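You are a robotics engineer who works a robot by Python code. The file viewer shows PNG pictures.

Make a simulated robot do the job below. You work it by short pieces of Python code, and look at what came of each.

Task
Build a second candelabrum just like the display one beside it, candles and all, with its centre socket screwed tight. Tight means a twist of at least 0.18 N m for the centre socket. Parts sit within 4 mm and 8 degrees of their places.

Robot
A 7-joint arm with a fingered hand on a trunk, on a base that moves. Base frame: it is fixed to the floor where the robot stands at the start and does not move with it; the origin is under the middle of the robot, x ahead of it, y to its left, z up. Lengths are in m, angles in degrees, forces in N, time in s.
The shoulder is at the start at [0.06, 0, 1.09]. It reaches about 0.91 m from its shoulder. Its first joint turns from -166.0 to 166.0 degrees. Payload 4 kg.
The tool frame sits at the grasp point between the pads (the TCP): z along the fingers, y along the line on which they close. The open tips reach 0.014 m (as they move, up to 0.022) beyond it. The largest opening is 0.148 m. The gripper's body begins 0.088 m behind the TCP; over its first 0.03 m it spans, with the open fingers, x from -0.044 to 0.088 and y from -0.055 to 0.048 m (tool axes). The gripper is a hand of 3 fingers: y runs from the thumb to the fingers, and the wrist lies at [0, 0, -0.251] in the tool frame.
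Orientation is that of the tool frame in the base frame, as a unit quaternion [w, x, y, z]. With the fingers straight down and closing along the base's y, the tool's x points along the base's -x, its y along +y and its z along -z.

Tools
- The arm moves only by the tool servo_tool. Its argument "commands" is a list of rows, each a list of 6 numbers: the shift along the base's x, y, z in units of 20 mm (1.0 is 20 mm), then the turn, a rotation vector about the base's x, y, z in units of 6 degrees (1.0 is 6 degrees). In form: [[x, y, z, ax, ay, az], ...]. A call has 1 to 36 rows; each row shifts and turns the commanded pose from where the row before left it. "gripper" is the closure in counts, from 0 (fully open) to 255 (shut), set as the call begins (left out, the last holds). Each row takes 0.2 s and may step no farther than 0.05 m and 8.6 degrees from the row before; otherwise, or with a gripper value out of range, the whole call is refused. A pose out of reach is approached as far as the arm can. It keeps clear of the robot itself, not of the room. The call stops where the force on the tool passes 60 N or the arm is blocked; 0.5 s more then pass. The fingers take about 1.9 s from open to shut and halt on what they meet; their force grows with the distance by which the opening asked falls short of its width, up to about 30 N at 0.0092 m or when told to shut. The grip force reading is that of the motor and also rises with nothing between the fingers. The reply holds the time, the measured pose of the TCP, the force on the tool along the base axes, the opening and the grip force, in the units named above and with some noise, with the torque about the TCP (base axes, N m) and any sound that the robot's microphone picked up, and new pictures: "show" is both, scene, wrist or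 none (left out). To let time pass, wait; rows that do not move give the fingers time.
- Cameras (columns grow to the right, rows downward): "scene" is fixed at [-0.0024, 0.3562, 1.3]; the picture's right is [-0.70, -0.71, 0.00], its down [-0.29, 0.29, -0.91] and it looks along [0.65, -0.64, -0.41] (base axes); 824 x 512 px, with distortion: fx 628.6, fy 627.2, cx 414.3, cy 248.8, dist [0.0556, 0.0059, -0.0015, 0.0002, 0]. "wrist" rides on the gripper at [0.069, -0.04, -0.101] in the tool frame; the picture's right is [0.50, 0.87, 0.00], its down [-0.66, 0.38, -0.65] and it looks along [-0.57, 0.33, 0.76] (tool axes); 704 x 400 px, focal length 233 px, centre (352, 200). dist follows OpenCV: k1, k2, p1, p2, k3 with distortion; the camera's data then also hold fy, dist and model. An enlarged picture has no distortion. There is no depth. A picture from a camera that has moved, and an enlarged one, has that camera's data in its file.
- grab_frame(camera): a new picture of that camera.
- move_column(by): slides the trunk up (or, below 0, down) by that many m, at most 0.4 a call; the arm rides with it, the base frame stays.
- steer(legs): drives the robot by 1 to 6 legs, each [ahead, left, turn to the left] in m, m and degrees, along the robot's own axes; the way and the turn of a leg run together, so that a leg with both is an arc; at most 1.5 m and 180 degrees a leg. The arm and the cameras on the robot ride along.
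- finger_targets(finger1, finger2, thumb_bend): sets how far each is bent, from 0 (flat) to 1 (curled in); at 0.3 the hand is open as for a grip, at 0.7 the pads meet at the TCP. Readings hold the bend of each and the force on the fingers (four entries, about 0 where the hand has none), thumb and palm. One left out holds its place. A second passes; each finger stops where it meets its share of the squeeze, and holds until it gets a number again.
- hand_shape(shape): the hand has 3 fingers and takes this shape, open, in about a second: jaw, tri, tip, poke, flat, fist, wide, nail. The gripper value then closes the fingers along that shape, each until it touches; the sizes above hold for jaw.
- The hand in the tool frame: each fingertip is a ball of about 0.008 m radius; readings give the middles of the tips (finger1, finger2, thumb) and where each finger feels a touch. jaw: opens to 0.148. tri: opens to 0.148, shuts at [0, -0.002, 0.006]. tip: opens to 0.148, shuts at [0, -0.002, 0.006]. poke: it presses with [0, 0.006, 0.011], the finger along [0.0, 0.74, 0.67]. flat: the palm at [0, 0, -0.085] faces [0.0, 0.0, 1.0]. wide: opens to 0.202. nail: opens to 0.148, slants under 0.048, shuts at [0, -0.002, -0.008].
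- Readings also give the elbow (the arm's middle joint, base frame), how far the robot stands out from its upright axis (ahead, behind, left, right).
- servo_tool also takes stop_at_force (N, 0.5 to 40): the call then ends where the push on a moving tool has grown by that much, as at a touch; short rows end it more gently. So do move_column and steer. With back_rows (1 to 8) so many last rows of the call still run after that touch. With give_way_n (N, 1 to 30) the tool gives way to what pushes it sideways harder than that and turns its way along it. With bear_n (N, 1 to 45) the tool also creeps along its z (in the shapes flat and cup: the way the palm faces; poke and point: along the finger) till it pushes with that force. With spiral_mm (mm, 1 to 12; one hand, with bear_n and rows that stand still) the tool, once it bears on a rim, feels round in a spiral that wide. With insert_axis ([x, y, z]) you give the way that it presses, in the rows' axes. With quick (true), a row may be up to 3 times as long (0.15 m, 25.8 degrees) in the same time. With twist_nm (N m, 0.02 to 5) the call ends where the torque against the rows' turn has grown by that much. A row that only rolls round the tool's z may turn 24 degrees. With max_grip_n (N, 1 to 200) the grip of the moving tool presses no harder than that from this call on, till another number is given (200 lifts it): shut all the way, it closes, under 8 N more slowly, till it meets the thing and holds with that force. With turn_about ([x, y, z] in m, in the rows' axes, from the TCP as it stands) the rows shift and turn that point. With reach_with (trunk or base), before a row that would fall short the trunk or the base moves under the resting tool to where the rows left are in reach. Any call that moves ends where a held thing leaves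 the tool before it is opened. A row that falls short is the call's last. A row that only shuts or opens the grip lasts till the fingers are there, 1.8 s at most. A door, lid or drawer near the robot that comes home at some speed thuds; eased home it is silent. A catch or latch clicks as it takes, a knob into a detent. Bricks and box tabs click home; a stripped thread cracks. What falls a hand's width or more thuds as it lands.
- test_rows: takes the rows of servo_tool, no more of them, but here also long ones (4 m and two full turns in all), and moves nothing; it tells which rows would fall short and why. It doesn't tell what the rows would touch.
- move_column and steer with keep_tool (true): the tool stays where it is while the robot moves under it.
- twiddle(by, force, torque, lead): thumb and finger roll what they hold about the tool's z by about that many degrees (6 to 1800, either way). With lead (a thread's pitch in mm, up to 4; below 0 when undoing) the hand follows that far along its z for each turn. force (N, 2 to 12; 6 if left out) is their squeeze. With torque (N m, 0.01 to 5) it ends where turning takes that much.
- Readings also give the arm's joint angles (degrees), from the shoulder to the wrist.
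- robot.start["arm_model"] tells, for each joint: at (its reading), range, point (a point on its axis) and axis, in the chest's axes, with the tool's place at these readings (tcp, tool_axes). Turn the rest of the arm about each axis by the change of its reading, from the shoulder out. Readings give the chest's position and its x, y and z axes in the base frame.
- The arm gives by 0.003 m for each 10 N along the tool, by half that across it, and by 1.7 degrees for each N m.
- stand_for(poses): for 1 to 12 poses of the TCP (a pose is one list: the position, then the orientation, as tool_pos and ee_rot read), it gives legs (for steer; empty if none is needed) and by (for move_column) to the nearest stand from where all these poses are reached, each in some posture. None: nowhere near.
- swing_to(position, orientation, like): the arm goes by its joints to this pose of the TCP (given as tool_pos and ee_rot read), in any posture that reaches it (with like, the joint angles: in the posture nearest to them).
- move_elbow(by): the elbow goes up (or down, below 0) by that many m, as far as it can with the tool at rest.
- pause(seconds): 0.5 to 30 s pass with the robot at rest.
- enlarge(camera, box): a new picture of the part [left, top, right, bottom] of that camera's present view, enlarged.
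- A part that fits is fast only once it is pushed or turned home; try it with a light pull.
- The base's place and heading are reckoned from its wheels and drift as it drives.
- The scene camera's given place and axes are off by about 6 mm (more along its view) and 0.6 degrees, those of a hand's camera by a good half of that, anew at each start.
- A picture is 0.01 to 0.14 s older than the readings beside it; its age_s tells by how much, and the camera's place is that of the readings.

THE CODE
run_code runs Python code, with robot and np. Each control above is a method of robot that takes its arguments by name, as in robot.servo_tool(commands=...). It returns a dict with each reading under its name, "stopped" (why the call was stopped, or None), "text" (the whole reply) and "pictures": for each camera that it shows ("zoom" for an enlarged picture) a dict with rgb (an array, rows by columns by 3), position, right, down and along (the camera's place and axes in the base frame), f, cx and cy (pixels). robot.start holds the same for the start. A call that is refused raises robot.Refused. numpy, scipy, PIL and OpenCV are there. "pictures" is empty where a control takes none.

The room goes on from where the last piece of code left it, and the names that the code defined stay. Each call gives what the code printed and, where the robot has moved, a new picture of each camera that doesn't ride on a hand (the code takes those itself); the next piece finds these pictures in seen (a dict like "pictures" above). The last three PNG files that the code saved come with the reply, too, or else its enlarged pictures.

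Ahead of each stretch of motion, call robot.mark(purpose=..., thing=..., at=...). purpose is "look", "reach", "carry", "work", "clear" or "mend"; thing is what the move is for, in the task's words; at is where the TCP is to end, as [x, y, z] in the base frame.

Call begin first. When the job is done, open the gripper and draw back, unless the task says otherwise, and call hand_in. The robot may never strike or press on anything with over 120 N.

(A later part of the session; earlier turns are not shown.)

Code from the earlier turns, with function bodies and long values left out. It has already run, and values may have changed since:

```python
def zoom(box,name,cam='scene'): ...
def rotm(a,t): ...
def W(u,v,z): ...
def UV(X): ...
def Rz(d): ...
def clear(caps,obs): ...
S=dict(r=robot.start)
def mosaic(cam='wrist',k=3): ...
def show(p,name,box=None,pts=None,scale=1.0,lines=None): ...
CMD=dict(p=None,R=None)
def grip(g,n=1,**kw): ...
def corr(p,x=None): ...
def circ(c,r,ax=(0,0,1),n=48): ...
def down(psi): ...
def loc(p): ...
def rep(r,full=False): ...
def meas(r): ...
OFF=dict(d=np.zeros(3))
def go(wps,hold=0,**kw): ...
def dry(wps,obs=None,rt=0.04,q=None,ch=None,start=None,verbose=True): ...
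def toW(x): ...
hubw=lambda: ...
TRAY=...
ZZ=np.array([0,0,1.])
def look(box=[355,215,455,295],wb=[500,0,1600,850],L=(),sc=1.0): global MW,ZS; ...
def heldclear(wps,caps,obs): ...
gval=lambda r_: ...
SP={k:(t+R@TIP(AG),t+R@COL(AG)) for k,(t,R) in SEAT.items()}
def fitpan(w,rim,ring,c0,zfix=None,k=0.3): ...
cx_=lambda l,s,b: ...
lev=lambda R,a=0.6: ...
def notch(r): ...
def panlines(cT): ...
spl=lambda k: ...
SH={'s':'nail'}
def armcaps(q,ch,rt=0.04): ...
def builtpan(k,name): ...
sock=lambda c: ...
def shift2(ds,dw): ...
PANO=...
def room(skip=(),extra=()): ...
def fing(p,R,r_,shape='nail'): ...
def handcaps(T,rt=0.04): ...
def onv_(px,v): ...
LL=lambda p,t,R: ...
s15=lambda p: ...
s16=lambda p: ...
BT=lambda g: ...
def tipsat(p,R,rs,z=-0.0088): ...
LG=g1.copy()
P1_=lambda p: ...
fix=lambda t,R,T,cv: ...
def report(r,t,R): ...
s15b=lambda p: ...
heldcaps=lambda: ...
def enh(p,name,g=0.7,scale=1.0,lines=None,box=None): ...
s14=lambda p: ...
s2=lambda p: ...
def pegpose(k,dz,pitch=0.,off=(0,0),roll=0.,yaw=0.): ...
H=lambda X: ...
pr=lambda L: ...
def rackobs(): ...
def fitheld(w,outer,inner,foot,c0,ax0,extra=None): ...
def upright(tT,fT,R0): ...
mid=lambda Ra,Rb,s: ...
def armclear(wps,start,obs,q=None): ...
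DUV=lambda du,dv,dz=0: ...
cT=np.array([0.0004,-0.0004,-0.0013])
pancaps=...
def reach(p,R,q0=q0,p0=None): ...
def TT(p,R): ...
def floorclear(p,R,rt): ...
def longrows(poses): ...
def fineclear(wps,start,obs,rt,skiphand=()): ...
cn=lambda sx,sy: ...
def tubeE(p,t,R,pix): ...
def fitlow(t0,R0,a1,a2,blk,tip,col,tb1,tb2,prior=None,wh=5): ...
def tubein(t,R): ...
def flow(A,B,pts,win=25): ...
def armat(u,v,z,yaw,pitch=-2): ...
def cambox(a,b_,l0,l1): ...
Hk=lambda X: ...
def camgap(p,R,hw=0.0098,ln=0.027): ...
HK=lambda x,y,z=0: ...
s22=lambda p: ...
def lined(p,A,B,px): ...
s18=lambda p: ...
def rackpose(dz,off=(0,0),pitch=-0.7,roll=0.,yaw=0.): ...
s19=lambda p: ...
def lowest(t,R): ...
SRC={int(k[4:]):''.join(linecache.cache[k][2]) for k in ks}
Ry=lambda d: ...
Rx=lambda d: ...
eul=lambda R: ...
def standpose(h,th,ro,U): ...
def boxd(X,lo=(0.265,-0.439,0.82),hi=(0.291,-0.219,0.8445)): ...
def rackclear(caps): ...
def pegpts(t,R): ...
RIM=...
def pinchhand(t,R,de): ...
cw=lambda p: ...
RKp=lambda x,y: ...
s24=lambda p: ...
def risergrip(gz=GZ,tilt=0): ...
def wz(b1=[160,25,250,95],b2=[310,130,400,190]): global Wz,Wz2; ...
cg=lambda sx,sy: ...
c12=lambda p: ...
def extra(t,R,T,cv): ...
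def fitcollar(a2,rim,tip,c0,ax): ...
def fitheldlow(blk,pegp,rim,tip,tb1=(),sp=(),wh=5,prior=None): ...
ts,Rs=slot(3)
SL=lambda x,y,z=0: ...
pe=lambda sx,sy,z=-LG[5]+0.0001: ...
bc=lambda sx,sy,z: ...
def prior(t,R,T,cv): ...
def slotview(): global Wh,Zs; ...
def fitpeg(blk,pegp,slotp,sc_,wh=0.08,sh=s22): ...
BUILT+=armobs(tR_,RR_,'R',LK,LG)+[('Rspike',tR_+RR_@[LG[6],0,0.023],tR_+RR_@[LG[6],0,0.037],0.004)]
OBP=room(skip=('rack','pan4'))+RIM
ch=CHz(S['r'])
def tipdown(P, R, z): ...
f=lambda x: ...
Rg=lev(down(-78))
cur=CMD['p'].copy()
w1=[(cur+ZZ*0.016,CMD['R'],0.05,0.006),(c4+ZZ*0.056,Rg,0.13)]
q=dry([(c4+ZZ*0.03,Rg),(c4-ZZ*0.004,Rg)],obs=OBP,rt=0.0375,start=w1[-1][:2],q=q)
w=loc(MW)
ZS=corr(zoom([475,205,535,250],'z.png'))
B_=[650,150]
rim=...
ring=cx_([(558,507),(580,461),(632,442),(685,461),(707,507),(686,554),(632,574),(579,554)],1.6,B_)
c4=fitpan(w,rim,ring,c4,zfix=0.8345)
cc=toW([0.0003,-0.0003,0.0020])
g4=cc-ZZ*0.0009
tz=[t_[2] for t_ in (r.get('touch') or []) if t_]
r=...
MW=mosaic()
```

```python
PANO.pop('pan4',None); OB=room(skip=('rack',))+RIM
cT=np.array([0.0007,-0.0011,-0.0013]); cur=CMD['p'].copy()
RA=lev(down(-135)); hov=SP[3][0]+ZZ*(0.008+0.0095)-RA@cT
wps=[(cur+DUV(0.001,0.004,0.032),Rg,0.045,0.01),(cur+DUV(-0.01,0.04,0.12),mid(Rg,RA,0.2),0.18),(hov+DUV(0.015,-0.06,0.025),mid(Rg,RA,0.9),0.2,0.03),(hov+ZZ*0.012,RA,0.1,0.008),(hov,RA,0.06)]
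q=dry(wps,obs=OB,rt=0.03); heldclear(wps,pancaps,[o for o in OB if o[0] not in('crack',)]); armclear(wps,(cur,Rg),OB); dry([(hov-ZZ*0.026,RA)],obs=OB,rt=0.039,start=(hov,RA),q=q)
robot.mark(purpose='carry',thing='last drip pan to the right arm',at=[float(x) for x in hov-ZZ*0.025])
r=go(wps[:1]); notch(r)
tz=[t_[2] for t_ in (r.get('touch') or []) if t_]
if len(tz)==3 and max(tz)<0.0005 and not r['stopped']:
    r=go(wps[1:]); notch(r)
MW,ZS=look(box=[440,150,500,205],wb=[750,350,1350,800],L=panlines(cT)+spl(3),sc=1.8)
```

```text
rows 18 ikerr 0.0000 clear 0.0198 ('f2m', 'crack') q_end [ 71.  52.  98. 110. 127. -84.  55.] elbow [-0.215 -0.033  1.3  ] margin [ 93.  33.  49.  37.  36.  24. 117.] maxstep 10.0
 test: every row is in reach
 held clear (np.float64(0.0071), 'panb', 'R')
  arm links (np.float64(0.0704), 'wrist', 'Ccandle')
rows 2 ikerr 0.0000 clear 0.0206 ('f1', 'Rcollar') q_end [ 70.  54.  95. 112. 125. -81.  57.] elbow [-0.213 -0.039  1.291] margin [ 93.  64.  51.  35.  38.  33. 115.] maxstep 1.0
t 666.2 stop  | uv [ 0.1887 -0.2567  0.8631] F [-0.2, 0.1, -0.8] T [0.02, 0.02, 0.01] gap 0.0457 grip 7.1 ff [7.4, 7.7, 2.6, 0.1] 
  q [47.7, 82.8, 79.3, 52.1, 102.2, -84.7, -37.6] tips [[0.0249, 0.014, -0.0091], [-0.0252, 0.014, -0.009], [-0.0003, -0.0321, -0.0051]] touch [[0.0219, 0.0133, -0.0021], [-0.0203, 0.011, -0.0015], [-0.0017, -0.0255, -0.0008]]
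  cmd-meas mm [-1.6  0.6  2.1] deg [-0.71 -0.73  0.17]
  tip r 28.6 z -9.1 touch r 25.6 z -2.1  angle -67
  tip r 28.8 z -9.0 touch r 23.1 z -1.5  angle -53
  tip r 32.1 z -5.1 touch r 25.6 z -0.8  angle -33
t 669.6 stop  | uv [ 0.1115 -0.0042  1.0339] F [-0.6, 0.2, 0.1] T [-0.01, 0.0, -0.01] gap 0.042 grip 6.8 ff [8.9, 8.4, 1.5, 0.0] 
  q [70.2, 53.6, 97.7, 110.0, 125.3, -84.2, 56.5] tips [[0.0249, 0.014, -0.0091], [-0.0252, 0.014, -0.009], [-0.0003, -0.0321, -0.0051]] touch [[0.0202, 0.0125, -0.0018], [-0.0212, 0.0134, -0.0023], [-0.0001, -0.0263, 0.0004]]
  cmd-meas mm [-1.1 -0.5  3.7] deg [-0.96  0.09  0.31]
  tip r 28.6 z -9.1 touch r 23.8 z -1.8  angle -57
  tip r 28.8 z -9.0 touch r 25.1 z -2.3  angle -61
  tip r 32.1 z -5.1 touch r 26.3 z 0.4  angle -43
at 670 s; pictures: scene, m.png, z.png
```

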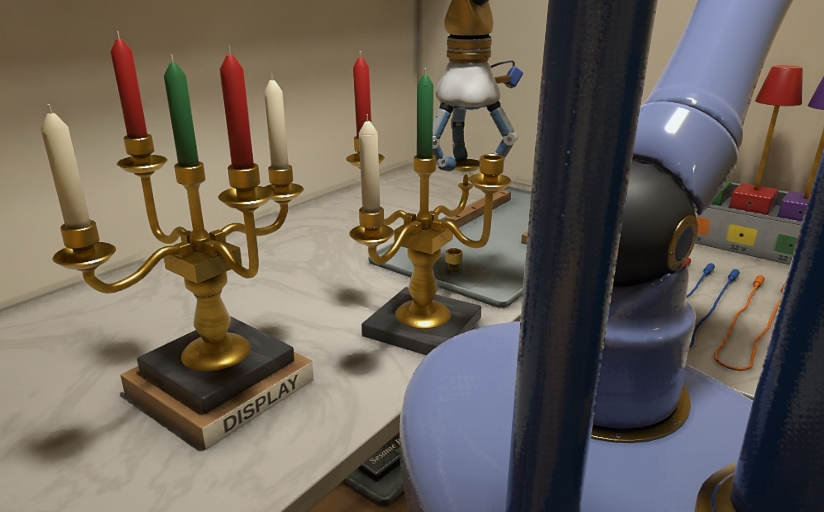

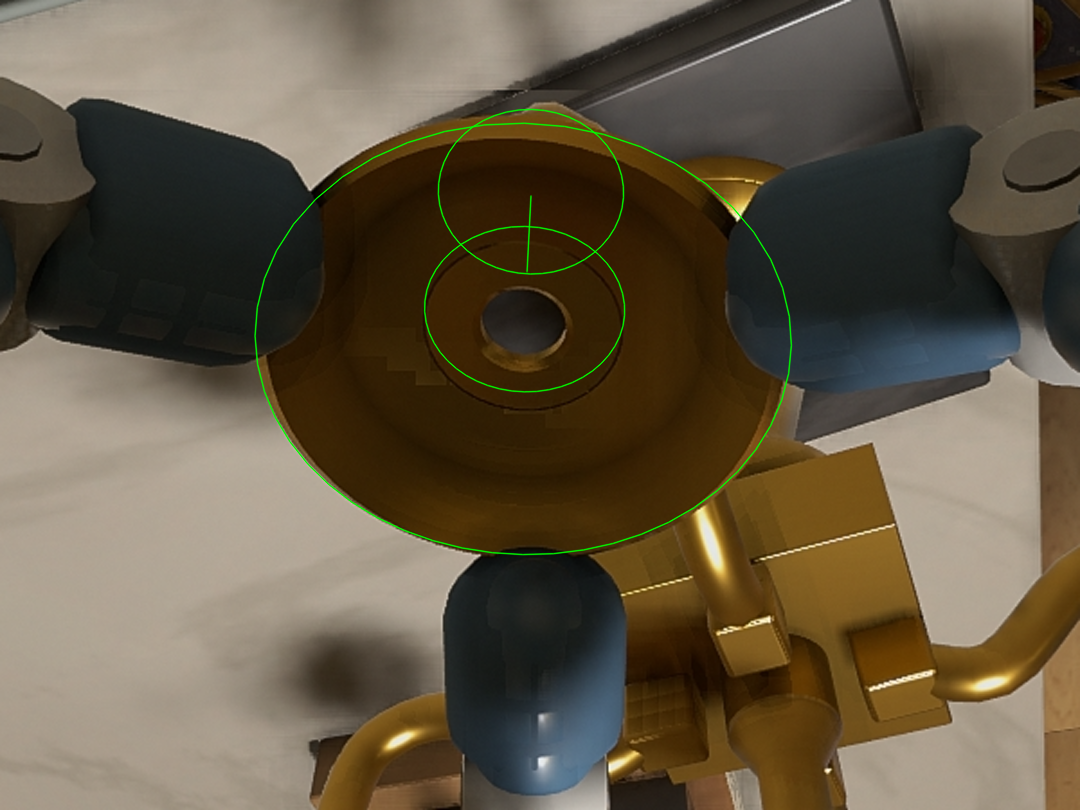

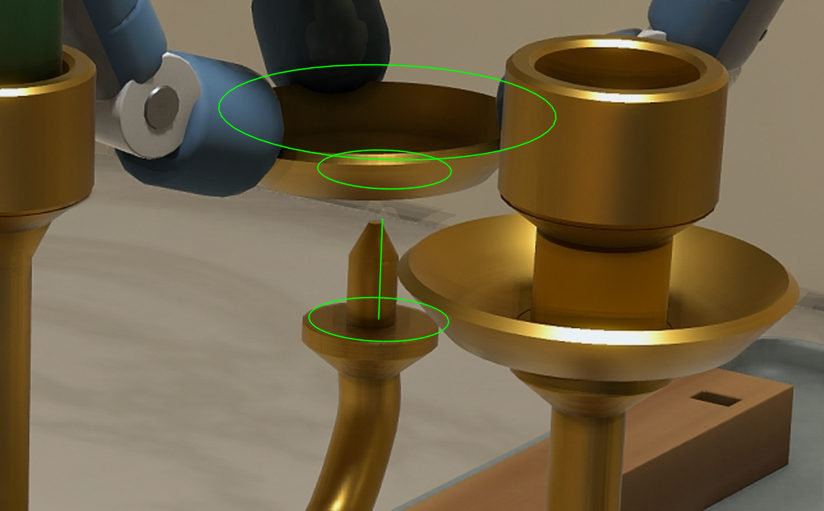

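```python
d=shift2(-0.0014,0.0019); print(UV(hov+d)-UV(hov))
tgt=hov+d-ZZ*(0.008+0.0168+0.001)
r=go([(hov+d-ZZ*0.002,RA,0.02,0.002),(tgt,RA,0.02)],stop_at_force=2.8); notch(r)
MW,ZS=look(box=[440,160,500,215],wb=[750,350,1350,800],L=spl(3),sc=1.4)
```

```text
shift mm [-1.5  3.4] cond 2.0
[-0.001   0.0035  0.    ]
t 671.3 stop stopped in row 6: the force on the tool changed by as much as was asked; the commanded pos | uv [ 0.1104 -0.0035  1.0233] F [0.5, -1.7, 0.3] T [-0.02, -0.02, 0.01] gap 0.0464 grip 6.6 ff [8.5, 7.8, 3.4, 0.0] 
  q [70.3, 53.9, 96.8, 111.6, 124.6, -82.7, 57.2] tips [[0.0249, 0.014, -0.0091], [-0.0252, 0.014, -0.009], [-0.0003, -0.0315, -0.0061]] touch [[0.0201, 0.0117, -0.0029], [-0.0212, 0.0101, -0.0022], [-0.0022, -0.0264, 0.0009]]
  stopped at [ 0.1097 -0.0019  1.0257] short of the end by mm [  0.    0.  -14.4]
  tip r 28.6 z -9.1 touch r 23.3 z -2.9  angle -49
  tip r 28.8 z -9.0 touch r 23.5 z -2.2  angle -52
  tip r 31.5 z -6.1 touch r 26.5 z 0.9  angle -54
at 671 s; pictures: scene, m.png, z.png
```

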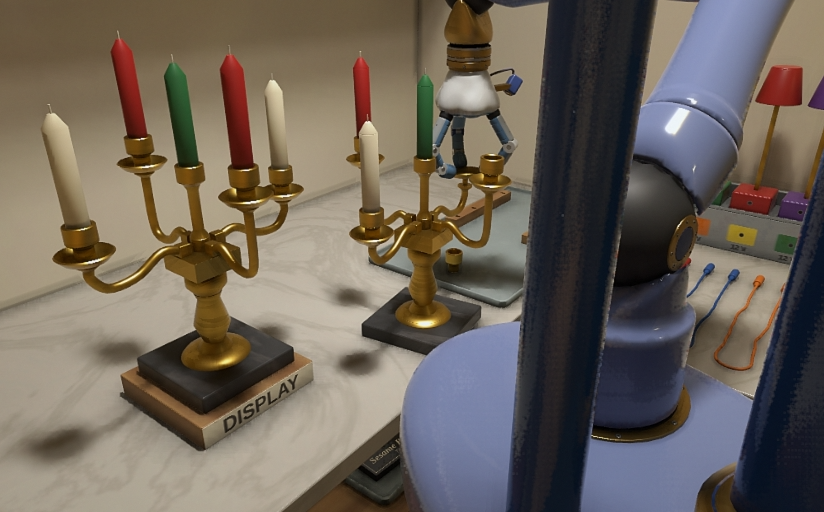

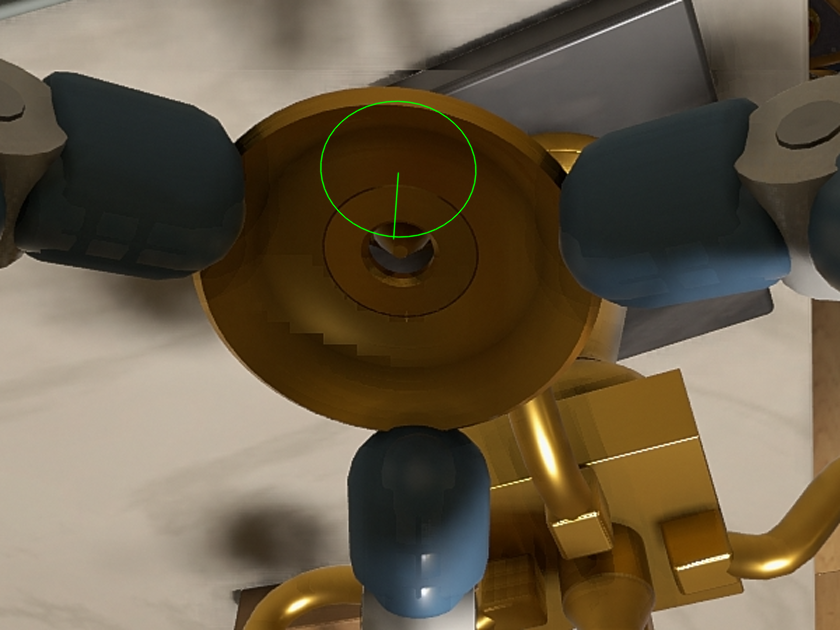

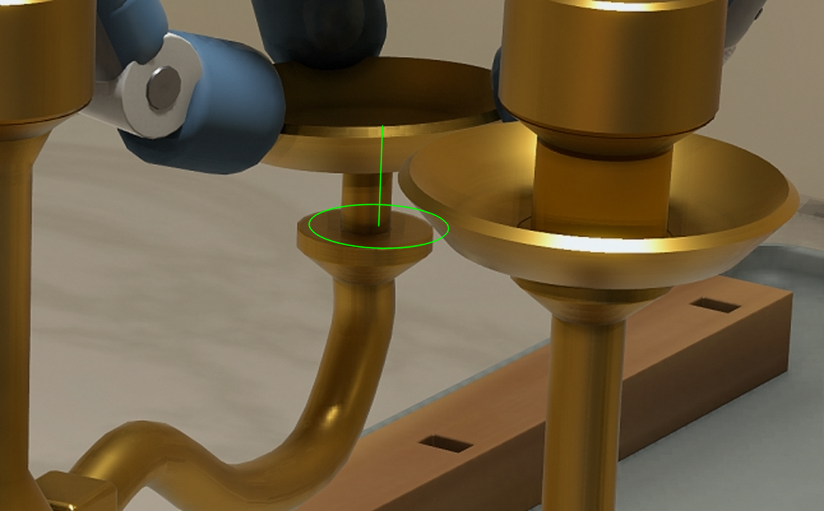

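```python
d2=np.array([0.0004,-0.0014,0]); cur=CMD['p'].copy()
r=go([(cur+d2-ZZ*0.001,RA,0.008,0.001),(tgt+d2,RA,0.018)],stop_at_force=3.2); notch(r)
MW,ZS=look(box=[440,160,500,215],wb=[750,350,1350,800],L=spl(3),sc=1.4)
```

```text
t 673.0 stop stopped in row 5: the force on the tool changed by as much as was asked; the commanded pos | uv [ 0.112  -0.004   1.0112] F [-0.3, -0.5, 1.0] T [0.0, 0.01, 0.02] gap 0.0462 grip 6.7 ff [8.6, 8.3, 4.0, 0.1] 
  q [69.8, 54.4, 95.3, 112.4, 123.6, -81.3, 57.6] tips [[0.0249, 0.014, -0.0091], [-0.0244, 0.0156, -0.0087], [-0.0003, -0.0315, -0.0061]] touch [[0.0202, 0.0124, -0.0022], [-0.0214, 0.0103, -0.0019], [-0.0015, -0.0275, 0.0002]]
  stopped at [ 0.1099 -0.0033  1.0135] short of the end by mm [ 0.   0.  -2.2]
  tip r 28.6 z -9.1 touch r 23.7 z -2.2  angle -55
  tip r 29.0 z -8.7 touch r 23.7 z -1.9  angle -53
  tip r 31.5 z -6.1 touch r 27.5 z 0.2  angle -58
at 673 s; pictures: scene, m.png, z.png
```

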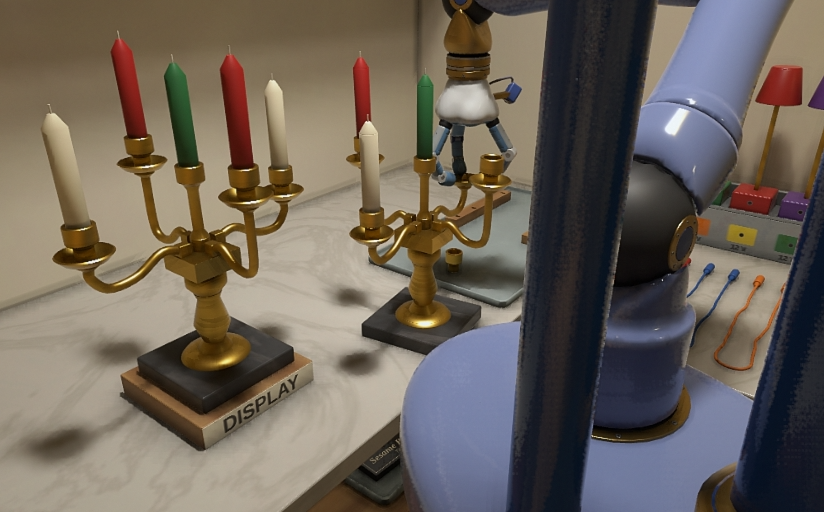

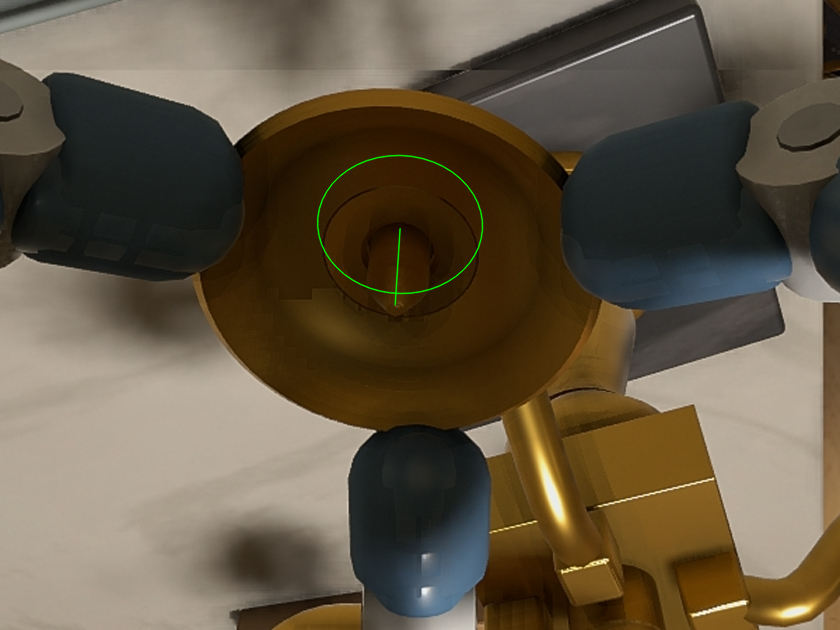

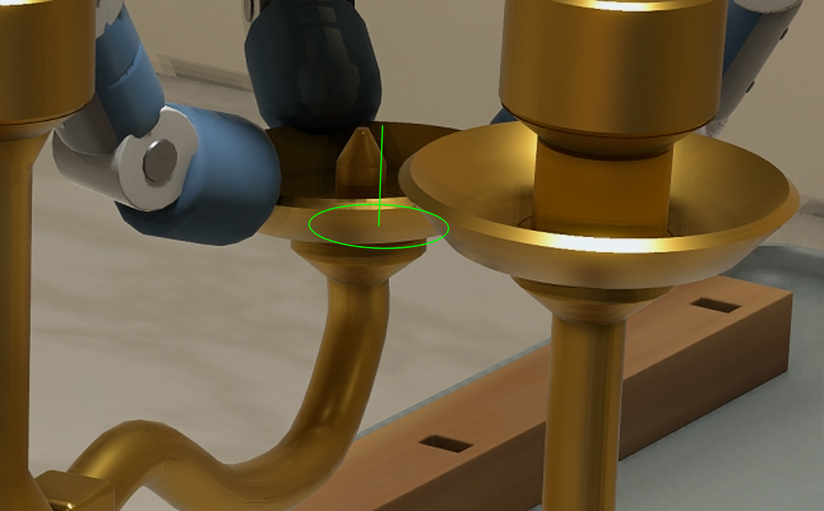

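```python
Wh=robot.enlarge(camera='wrist',box=[325,175,465,285])['pictures']['zoom']; ah=loc(Wh)
nom=HK(0.0211+0.1007,0,LG[7]); L=hubw()[:1]+[np.array([HK(0,0,0.0128),HK(0.1218,0,0.0128)]),np.array([nom,HK(0.1218,0,LG[9])])]
enh(ah,'m.png',g=0.6,scale=2.3,lines=L)
Zs=corr(zoom([450,168,490,200],'z.png')); enh(Zs,'z.png',scale=1.3,lines=L[2:])
```

```text
at 673 s; pictures: m.png, z.png
```

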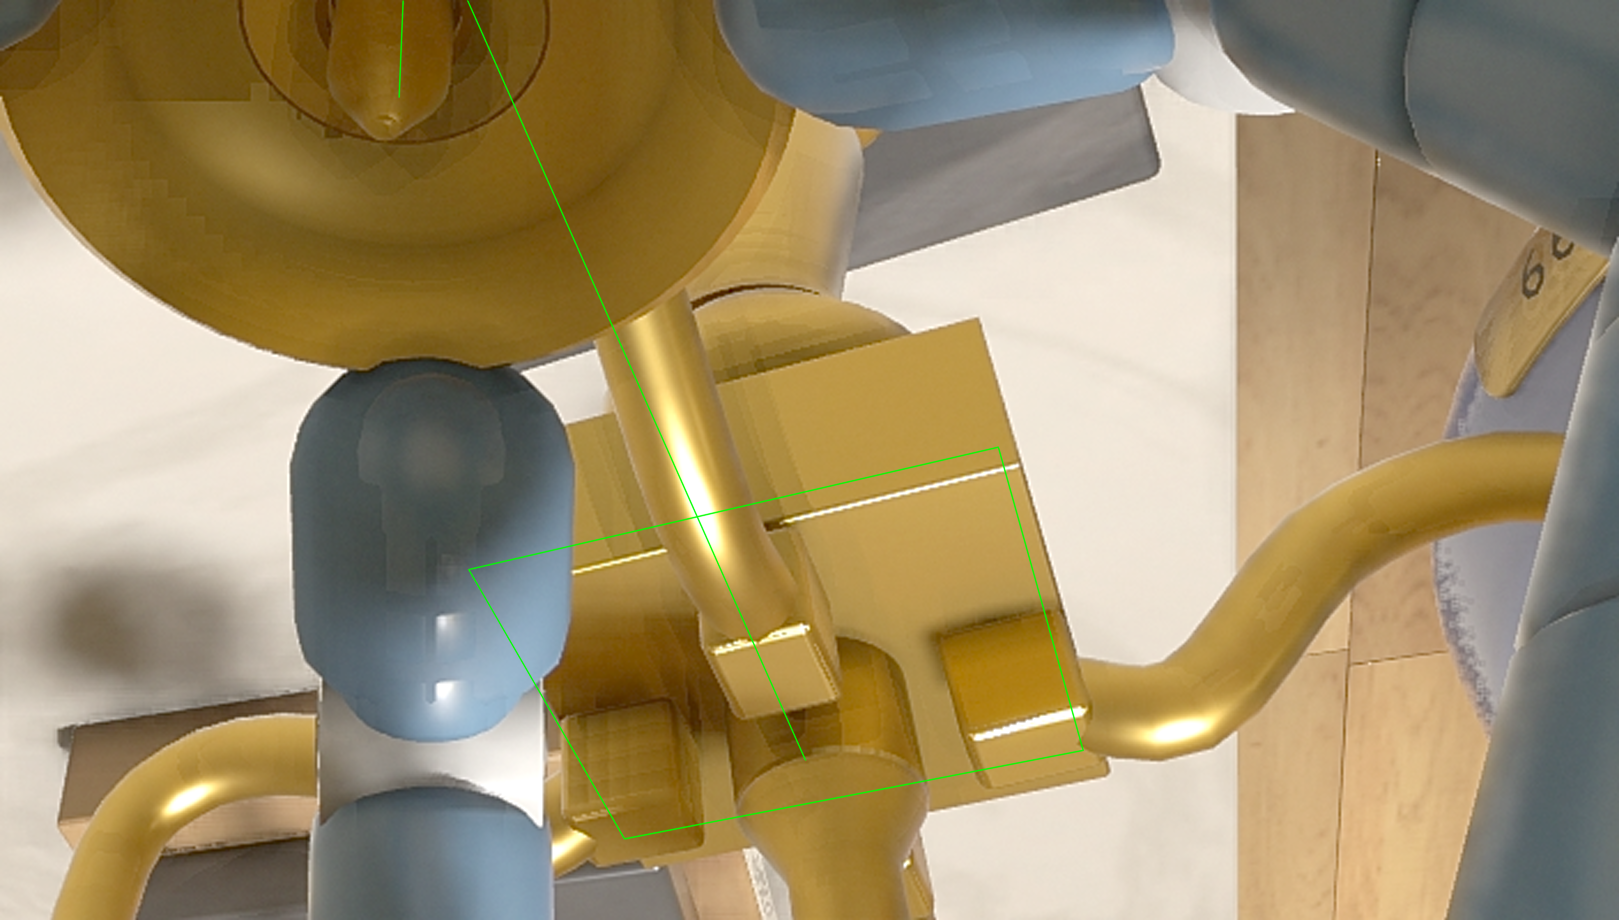

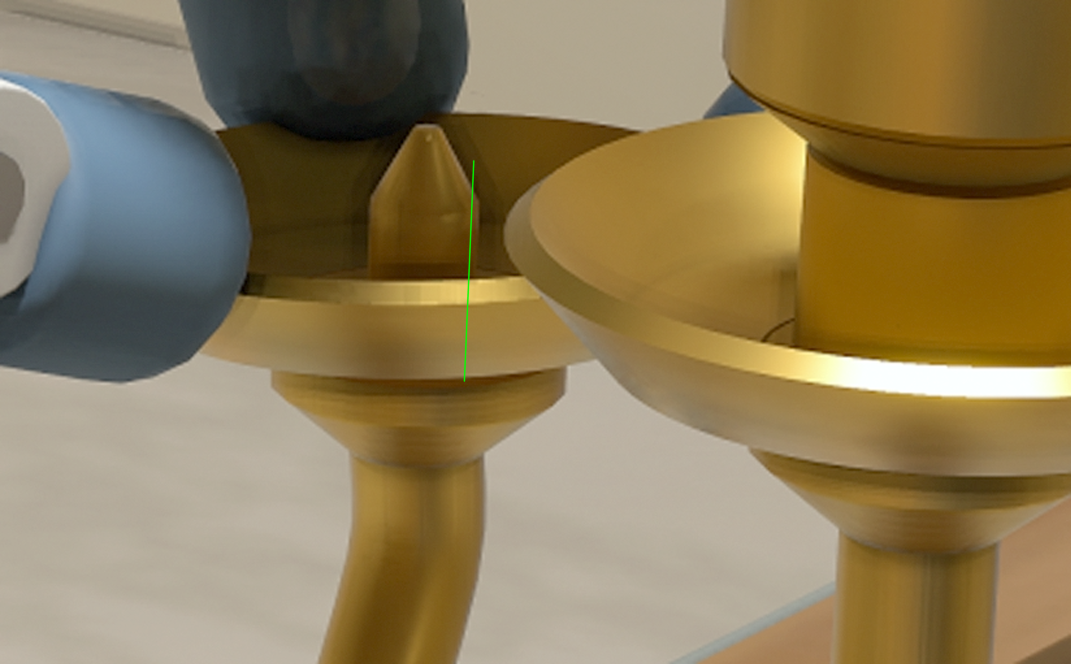

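```python
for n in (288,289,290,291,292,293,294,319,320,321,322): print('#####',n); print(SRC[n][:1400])
print([(o[0],UV(o[1]).round(3),UV(o[2]).round(3),o[3]) for o in TRAY])
```

```text
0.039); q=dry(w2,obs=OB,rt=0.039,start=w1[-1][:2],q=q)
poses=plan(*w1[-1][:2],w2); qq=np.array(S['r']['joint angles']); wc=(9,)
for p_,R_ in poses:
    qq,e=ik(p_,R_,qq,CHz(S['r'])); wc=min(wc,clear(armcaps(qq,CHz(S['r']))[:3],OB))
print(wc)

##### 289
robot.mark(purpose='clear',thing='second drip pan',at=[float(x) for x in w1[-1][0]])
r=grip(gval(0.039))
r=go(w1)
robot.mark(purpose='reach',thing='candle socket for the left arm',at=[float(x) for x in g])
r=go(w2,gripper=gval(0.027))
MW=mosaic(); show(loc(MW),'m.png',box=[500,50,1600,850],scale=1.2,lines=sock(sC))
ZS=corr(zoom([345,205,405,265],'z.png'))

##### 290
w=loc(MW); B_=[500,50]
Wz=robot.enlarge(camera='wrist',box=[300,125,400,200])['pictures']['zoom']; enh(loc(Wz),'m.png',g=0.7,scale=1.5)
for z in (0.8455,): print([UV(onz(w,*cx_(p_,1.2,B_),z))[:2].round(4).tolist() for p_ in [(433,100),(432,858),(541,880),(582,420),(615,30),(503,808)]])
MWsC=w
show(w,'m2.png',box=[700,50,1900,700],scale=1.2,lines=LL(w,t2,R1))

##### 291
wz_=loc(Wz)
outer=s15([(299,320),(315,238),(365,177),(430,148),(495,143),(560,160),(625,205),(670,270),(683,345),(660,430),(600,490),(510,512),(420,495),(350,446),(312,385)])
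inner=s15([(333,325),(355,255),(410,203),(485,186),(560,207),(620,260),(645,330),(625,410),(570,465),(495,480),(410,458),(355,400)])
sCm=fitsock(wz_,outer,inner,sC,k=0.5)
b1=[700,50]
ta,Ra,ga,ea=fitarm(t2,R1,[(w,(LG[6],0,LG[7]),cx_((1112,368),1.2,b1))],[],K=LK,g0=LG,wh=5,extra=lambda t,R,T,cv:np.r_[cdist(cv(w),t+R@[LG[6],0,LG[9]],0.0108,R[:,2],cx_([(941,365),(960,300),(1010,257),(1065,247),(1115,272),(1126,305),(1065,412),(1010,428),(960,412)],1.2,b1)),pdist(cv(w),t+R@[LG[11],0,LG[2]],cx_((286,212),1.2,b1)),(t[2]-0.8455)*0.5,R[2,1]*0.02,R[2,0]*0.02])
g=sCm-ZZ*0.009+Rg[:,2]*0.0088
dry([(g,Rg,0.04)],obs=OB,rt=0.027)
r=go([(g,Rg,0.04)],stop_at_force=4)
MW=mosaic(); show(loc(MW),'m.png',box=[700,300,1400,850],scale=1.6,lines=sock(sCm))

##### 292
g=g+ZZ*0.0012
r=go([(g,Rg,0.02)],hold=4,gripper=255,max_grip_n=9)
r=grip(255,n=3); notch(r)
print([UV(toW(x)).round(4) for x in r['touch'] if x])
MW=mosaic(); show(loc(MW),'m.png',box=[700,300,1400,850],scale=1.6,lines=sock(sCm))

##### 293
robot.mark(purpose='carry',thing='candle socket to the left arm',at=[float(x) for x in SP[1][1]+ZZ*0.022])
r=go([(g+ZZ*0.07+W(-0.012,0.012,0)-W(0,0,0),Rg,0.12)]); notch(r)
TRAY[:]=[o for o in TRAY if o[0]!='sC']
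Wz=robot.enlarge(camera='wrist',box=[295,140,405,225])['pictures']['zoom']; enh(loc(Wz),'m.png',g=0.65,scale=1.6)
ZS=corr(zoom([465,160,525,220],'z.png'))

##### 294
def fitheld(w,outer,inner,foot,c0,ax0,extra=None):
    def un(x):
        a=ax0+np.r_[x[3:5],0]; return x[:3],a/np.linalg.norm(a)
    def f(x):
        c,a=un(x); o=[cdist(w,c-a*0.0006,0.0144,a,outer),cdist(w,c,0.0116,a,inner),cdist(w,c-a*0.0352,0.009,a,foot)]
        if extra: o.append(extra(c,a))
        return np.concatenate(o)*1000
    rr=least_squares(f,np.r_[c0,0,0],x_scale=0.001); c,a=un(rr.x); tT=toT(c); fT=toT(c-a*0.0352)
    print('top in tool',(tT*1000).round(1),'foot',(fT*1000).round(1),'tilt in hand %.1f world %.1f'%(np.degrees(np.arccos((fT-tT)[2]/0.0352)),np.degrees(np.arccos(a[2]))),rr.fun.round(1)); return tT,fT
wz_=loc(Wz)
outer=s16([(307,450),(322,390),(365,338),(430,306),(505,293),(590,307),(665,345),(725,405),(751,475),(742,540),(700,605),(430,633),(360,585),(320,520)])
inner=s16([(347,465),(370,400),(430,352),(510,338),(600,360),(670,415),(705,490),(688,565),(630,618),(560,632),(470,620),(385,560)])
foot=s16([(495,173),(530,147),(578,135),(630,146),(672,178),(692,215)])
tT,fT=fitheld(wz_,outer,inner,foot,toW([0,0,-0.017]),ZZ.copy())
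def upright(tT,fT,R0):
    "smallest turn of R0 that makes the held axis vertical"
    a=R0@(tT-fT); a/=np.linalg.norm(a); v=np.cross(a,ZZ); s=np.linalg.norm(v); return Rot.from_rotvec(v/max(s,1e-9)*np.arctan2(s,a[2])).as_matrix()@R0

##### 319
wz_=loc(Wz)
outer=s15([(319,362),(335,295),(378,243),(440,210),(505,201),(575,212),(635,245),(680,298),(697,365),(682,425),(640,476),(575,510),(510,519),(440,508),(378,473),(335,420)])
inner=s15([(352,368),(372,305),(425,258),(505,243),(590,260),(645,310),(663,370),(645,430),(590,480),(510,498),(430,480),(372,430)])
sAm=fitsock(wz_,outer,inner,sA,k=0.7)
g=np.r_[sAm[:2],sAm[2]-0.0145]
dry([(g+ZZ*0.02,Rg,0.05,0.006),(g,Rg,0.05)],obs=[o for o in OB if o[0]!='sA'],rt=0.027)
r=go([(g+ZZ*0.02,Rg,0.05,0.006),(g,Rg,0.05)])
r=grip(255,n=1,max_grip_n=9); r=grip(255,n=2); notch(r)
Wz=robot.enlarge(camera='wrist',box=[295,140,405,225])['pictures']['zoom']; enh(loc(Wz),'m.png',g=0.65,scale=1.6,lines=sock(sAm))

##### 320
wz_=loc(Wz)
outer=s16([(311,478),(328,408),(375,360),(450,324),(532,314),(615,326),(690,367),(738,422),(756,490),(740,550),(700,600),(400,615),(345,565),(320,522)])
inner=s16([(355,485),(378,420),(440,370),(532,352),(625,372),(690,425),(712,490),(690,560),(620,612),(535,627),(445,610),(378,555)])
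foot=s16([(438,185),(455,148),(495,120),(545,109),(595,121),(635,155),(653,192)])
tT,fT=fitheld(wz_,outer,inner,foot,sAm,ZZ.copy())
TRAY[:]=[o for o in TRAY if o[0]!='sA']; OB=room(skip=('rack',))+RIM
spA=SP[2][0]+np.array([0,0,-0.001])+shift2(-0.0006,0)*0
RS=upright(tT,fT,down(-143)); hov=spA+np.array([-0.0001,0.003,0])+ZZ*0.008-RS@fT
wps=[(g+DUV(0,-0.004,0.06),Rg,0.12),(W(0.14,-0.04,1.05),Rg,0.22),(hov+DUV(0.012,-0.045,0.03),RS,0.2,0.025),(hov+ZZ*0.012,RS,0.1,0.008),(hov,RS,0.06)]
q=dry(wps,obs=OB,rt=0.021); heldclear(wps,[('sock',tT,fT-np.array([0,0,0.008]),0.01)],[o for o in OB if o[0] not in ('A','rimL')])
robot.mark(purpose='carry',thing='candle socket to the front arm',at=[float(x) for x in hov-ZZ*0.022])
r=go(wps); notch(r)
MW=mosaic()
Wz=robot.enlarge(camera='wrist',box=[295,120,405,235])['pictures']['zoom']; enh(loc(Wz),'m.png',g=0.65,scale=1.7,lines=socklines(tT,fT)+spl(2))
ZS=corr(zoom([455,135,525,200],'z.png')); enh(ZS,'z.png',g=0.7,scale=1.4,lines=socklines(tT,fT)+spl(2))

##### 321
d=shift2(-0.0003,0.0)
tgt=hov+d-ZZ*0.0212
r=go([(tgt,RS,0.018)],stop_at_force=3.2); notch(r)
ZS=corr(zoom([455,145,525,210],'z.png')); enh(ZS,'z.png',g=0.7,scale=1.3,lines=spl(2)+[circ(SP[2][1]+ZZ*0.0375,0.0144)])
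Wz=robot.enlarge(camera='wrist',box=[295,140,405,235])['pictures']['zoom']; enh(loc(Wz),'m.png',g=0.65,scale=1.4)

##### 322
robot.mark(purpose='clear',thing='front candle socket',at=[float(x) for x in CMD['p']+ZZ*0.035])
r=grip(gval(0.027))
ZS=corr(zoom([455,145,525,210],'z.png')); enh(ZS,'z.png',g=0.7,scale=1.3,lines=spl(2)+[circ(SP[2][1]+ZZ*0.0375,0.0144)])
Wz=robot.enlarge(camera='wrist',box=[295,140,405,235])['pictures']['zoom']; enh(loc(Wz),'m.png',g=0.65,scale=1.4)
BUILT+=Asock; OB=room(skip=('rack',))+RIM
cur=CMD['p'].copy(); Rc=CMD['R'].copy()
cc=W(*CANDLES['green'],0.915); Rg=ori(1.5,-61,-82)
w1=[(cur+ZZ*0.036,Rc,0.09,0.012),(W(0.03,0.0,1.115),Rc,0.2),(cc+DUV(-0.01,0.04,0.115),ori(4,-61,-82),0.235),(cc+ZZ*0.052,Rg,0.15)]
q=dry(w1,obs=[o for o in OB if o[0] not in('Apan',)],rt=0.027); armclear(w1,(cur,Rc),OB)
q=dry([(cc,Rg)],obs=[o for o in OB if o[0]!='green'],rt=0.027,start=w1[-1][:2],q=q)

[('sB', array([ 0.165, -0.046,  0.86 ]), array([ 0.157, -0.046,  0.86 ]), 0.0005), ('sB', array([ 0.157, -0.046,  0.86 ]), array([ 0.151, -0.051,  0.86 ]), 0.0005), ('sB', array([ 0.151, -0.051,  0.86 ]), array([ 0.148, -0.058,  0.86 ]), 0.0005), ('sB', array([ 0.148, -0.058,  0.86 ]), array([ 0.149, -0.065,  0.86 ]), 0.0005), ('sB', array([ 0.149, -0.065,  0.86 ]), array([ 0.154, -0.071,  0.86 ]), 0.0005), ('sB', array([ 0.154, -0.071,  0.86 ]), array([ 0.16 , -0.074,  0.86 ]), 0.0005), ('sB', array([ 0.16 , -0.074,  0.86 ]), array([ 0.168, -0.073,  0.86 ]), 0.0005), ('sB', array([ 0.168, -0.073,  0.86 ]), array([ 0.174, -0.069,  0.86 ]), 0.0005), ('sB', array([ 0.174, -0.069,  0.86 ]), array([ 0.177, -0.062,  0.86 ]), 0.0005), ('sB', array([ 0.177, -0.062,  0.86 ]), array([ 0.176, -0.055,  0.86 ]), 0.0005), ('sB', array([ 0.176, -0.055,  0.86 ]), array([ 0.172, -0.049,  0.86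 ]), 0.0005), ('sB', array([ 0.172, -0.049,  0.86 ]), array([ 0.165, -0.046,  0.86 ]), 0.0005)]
at 673 s; pictures: none, as the robot has not moved
```

```python
SP[3]=(W(0.1105,-0.0055,1.0205),W(0.1105,-0.0055,1.0038))
BUILT+=builtpan(3,'Rpan'); OB=room(skip=('rack',))+RIM
sB=W(0.1625,-0.060,0.8605); cur,Rc=CMD['p'].copy(),CMD['R'].copy(); RO=[o for o in OB if o[0].startswith('R')]
def leanR(th,az,psi): return rotm(Rz(az+8.45+90)[:,0],-np.radians(th))@down(psi)
for th in (8,11,14):
    for psi in (-135,-105,-75):
        Rg=leanR(th,134,psi); g=sB-ZZ*0.0078+Rg[:,2]*0.0088
        cl=min(clear(handcaps(TT(g-Rg[:,2]*s,Rg),0.027),RO) for s in np.arange(0,0.2,0.01)); q,e=reach(g,Rg,np.array(S['r']['joint angles']))
        print(th,psi,(Rz(-8.45)@Rg[:,2]).round(2),cl,q.round(0),clear(armcaps(q,ch)[:2],OB))
```

```text
8 -135 [-0.1   0.1  -0.99] (np.float64(0.0225), 'palmrim', 'Rpan') [ 54.  73.  73.  94. 113. -78.  50.] (np.float64(0.0673), 'fore', 'Rpan')
8 -105 [-0.1   0.1  -0.99] (np.float64(0.0149), 'f2p', 'Rpan') [ 54.  76.  77.  94. 110. -81.  21.] (np.float64(0.0657), 'fore', 'Rpan')
8 -75 [-0.1   0.1  -0.99] (np.float64(-0.0028), 'f2p', 'Rpan') [ 55.  79.  80.  94. 107. -84.  -8.] (np.float64(0.0641), 'fore', 'Rpan')
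11 -135 [-0.13  0.14 -0.98] (np.float64(0.0301), 'palmrim', 'Rpan') [ 52.  74.  73.  90. 115. -80.  48.] (np.float64(0.0711), 'fore', 'Rpan')
11 -105 [-0.13  0.14 -0.98] (np.float64(0.0208), 'f2p', 'Rpan') [ 53.  77.  77.  90. 112. -84.  19.] (np.float64(0.0693), 'fore', 'Rpan')
11 -75 [-0.13  0.14 -0.98] (np.float64(0.0037), 'f2p', 'Rpan') [ 54.  80.  80.  90. 108. -87. -10.] (np.float64(0.0673), 'fore', 'Rpan')
14 -135 [-0.17  0.17 -0.97] (np.float64(0.0379), 'palmrim', 'Rpan') [ 51.  75.  73.  87. 117. -83.  46.] (np.float64(0.0742), 'fore', 'Rpan')
14 -105 [-0.17  0.17 -0.97] (np.float64(0.027), 'f2p', 'Rpan') [ 52.  78.  76.  87. 113. -87.  17.] (np.float64(0.0721), 'fore', 'Rpan')
14 -75 [-0.17  0.17 -0.97] (np.float64(0.0115), 'f2p', 'Rpan') [ 52.  81.  80.  87. 110. -89. -12.] (np.float64(0.0697), 'fore', 'Rpan')
at 673 s; pictures: none, as the robot has not moved
```

```python
Rg=leanR(8,134,-135); g=sB-ZZ*0.0070+Rg[:,2]*0.0088
nud=-Rs[:,1]*0.0029+Rs[:,0]*0.0005
w1=[(cur+nud+ZZ*0.032,Rc,0.08,0.01),(W(0.185,-0.085,1.045),Rg,0.16,0.025),(g-Rg[:,2]*0.15+DUV(0.004,-0.004),Rg,0.2),(g-Rg[:,2]*0.034,Rg,0.16)]
q=dry(w1,obs=[o for o in OB if o[0]!='Rpan'],rt=0.039,start=(cur+nud,Rc)); fineclear(w1[1:],w1[0][:2],OB,0.039); fineclear(w1[:2],(cur+nud,Rc),OB,0.039); armclear(w1,(cur,Rc),OB)
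robot.mark(purpose='clear',thing='last drip pan',at=[float(x) for x in w1[0][0]])
r=go([(cur+nud,Rc,0.008)],stop_at_force=3)
r=grip(gval(0.039))
Zs=corr(zoom([450,168,490,200],'z.png')); enh(Zs,'z.png',scale=1.3,lines=L[2:])
```

```text
rows 12 ikerr 0.0000 clear 0.0209 ('th', 'sB') q_end [ 54.  71.  76.  92. 116. -81.  49.] elbow [-0.129 -0.08   1.193] margin [ 93.  47.  48.  36.  37.  17. 115.] maxstep 10.0
  fine ((np.float64(0.0209), 'th', 'sB'), [0.165, -0.063, 0.878])
  fine ((np.float64(0.0054), 'th', 'Rpan'), [0.107, -0.004, 1.024])
  arm links (np.float64(0.0352), 'wrist', 'Rpan')
t 673.9 stop  | uv [ 0.1094 -0.0042  1.0107] F [1.2, -1.1, 0.2] T [0.01, 0.0, 0.01] gap 0.0461 grip 6.8 ff [8.1, 8.3, 4.4, 0.0] 
  q [70.5, 54.4, 95.6, 112.9, 123.6, -81.2, 57.6] tips [[0.024, 0.0142, -0.0092], [-0.0244, 0.0156, -0.0087], [-0.0003, -0.0315, -0.0061]] touch [[0.0202, 0.0114, -0.0041], [-0.0203, 0.0113, -0.0024], [-0.0017, -0.0268, 0.0001]]
  cmd-meas mm [-2.4  0.5  2.9] deg [-1.01 -0.08  0.31]
t 675.5 stop  | uv [ 0.1092 -0.0041  1.0105] F [0.43, -0.2, 0.58] T [0.02, 0.0, -0.01] gap 0.0616 grip 0.0 ff [0.0, 0.1, 0.0, 0.0] 
  q [70.4, 54.4, 95.6, 112.9, 123.6, -81.2, 57.5] tips [[0.0336, 0.0189, -0.0006], [-0.0329, 0.0198, -0.0002], [0.0005, -0.0375, 0.0]] touch None
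at 676 s; pictures: scene, z.png
```

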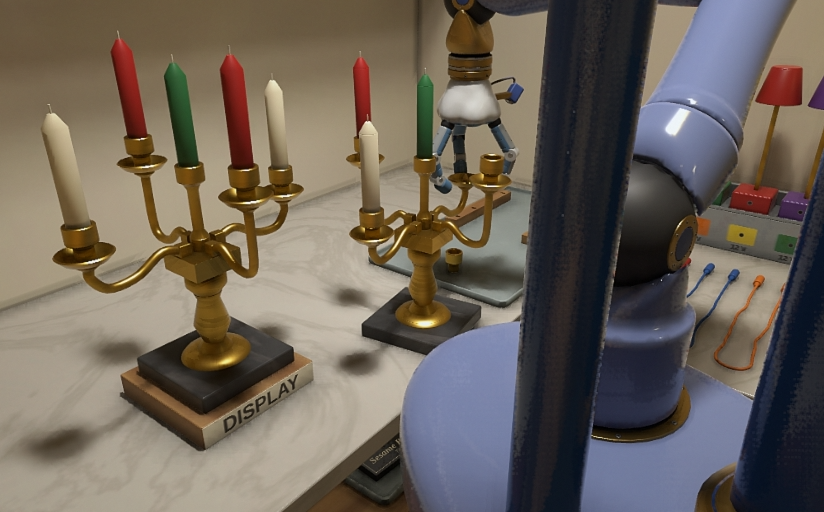

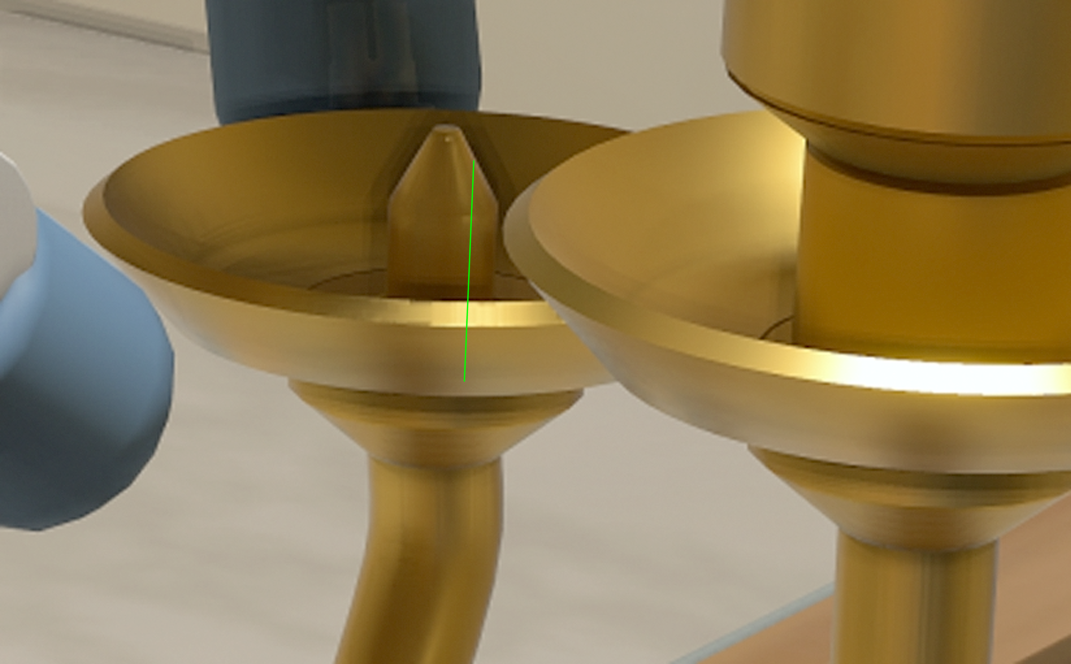

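```python
w1[0]=(CMD['p']+ZZ*0.036,Rc,0.08,0.01)
r=go(w1[:1])
robot.mark(purpose='reach',thing='candle socket for the right arm',at=[float(x) for x in g])
r=go(w1[1:],gripper=gval(0.027))
Wz=robot.enlarge(camera='wrist',box=[300,125,400,200])['pictures']['zoom']; enh(loc(Wz),'m.png',g=0.7,scale=1.5,lines=sock(sB))
ZS=corr(zoom([420,160,500,280],'z.png')); enh(ZS,'z.png',g=0.7,scale=1.5,lines=sock(sB))
```

```text
t 676.6 stop  | uv [ 0.109  -0.0053  1.047 ] F [0.5, -0.3, 0.2] T [0.02, -0.02, -0.02] gap 0.0612 grip 0.1 ff [0.0, 0.1, 0.0, 0.0] 
  q [71.1, 52.0, 98.9, 109.3, 127.2, -84.9, 55.4] tips [[0.0336, 0.0189, -0.0006], [-0.0329, 0.0198, -0.0002], [0.0005, -0.0375, 0.0]] touch None
  cmd-meas mm [-2.5  0.2  3.1] deg [-0.87  0.11  0.4 ]
t 678.9 stop  | uv [ 0.166  -0.0629  0.8773] F [0.3, 0.6, 0.3] T [-0.04, 0.02, 0.0] gap 0.0386 grip 0.0 ff [0.0, 0.1, 0.0, 0.0] 
  q [53.1, 70.9, 75.6, 92.1, 114.7, -81.3, 48.9] tips [[0.0239, 0.0136, -0.008], [-0.0234, 0.0128, -0.0086], [-0.0005, -0.0271, -0.0081]] touch None
  cmd-meas mm [-1.8  0.2  2. ] deg [-0.89  0.25  0.4 ]
at 679 s; pictures: scene, m.png, z.png
```

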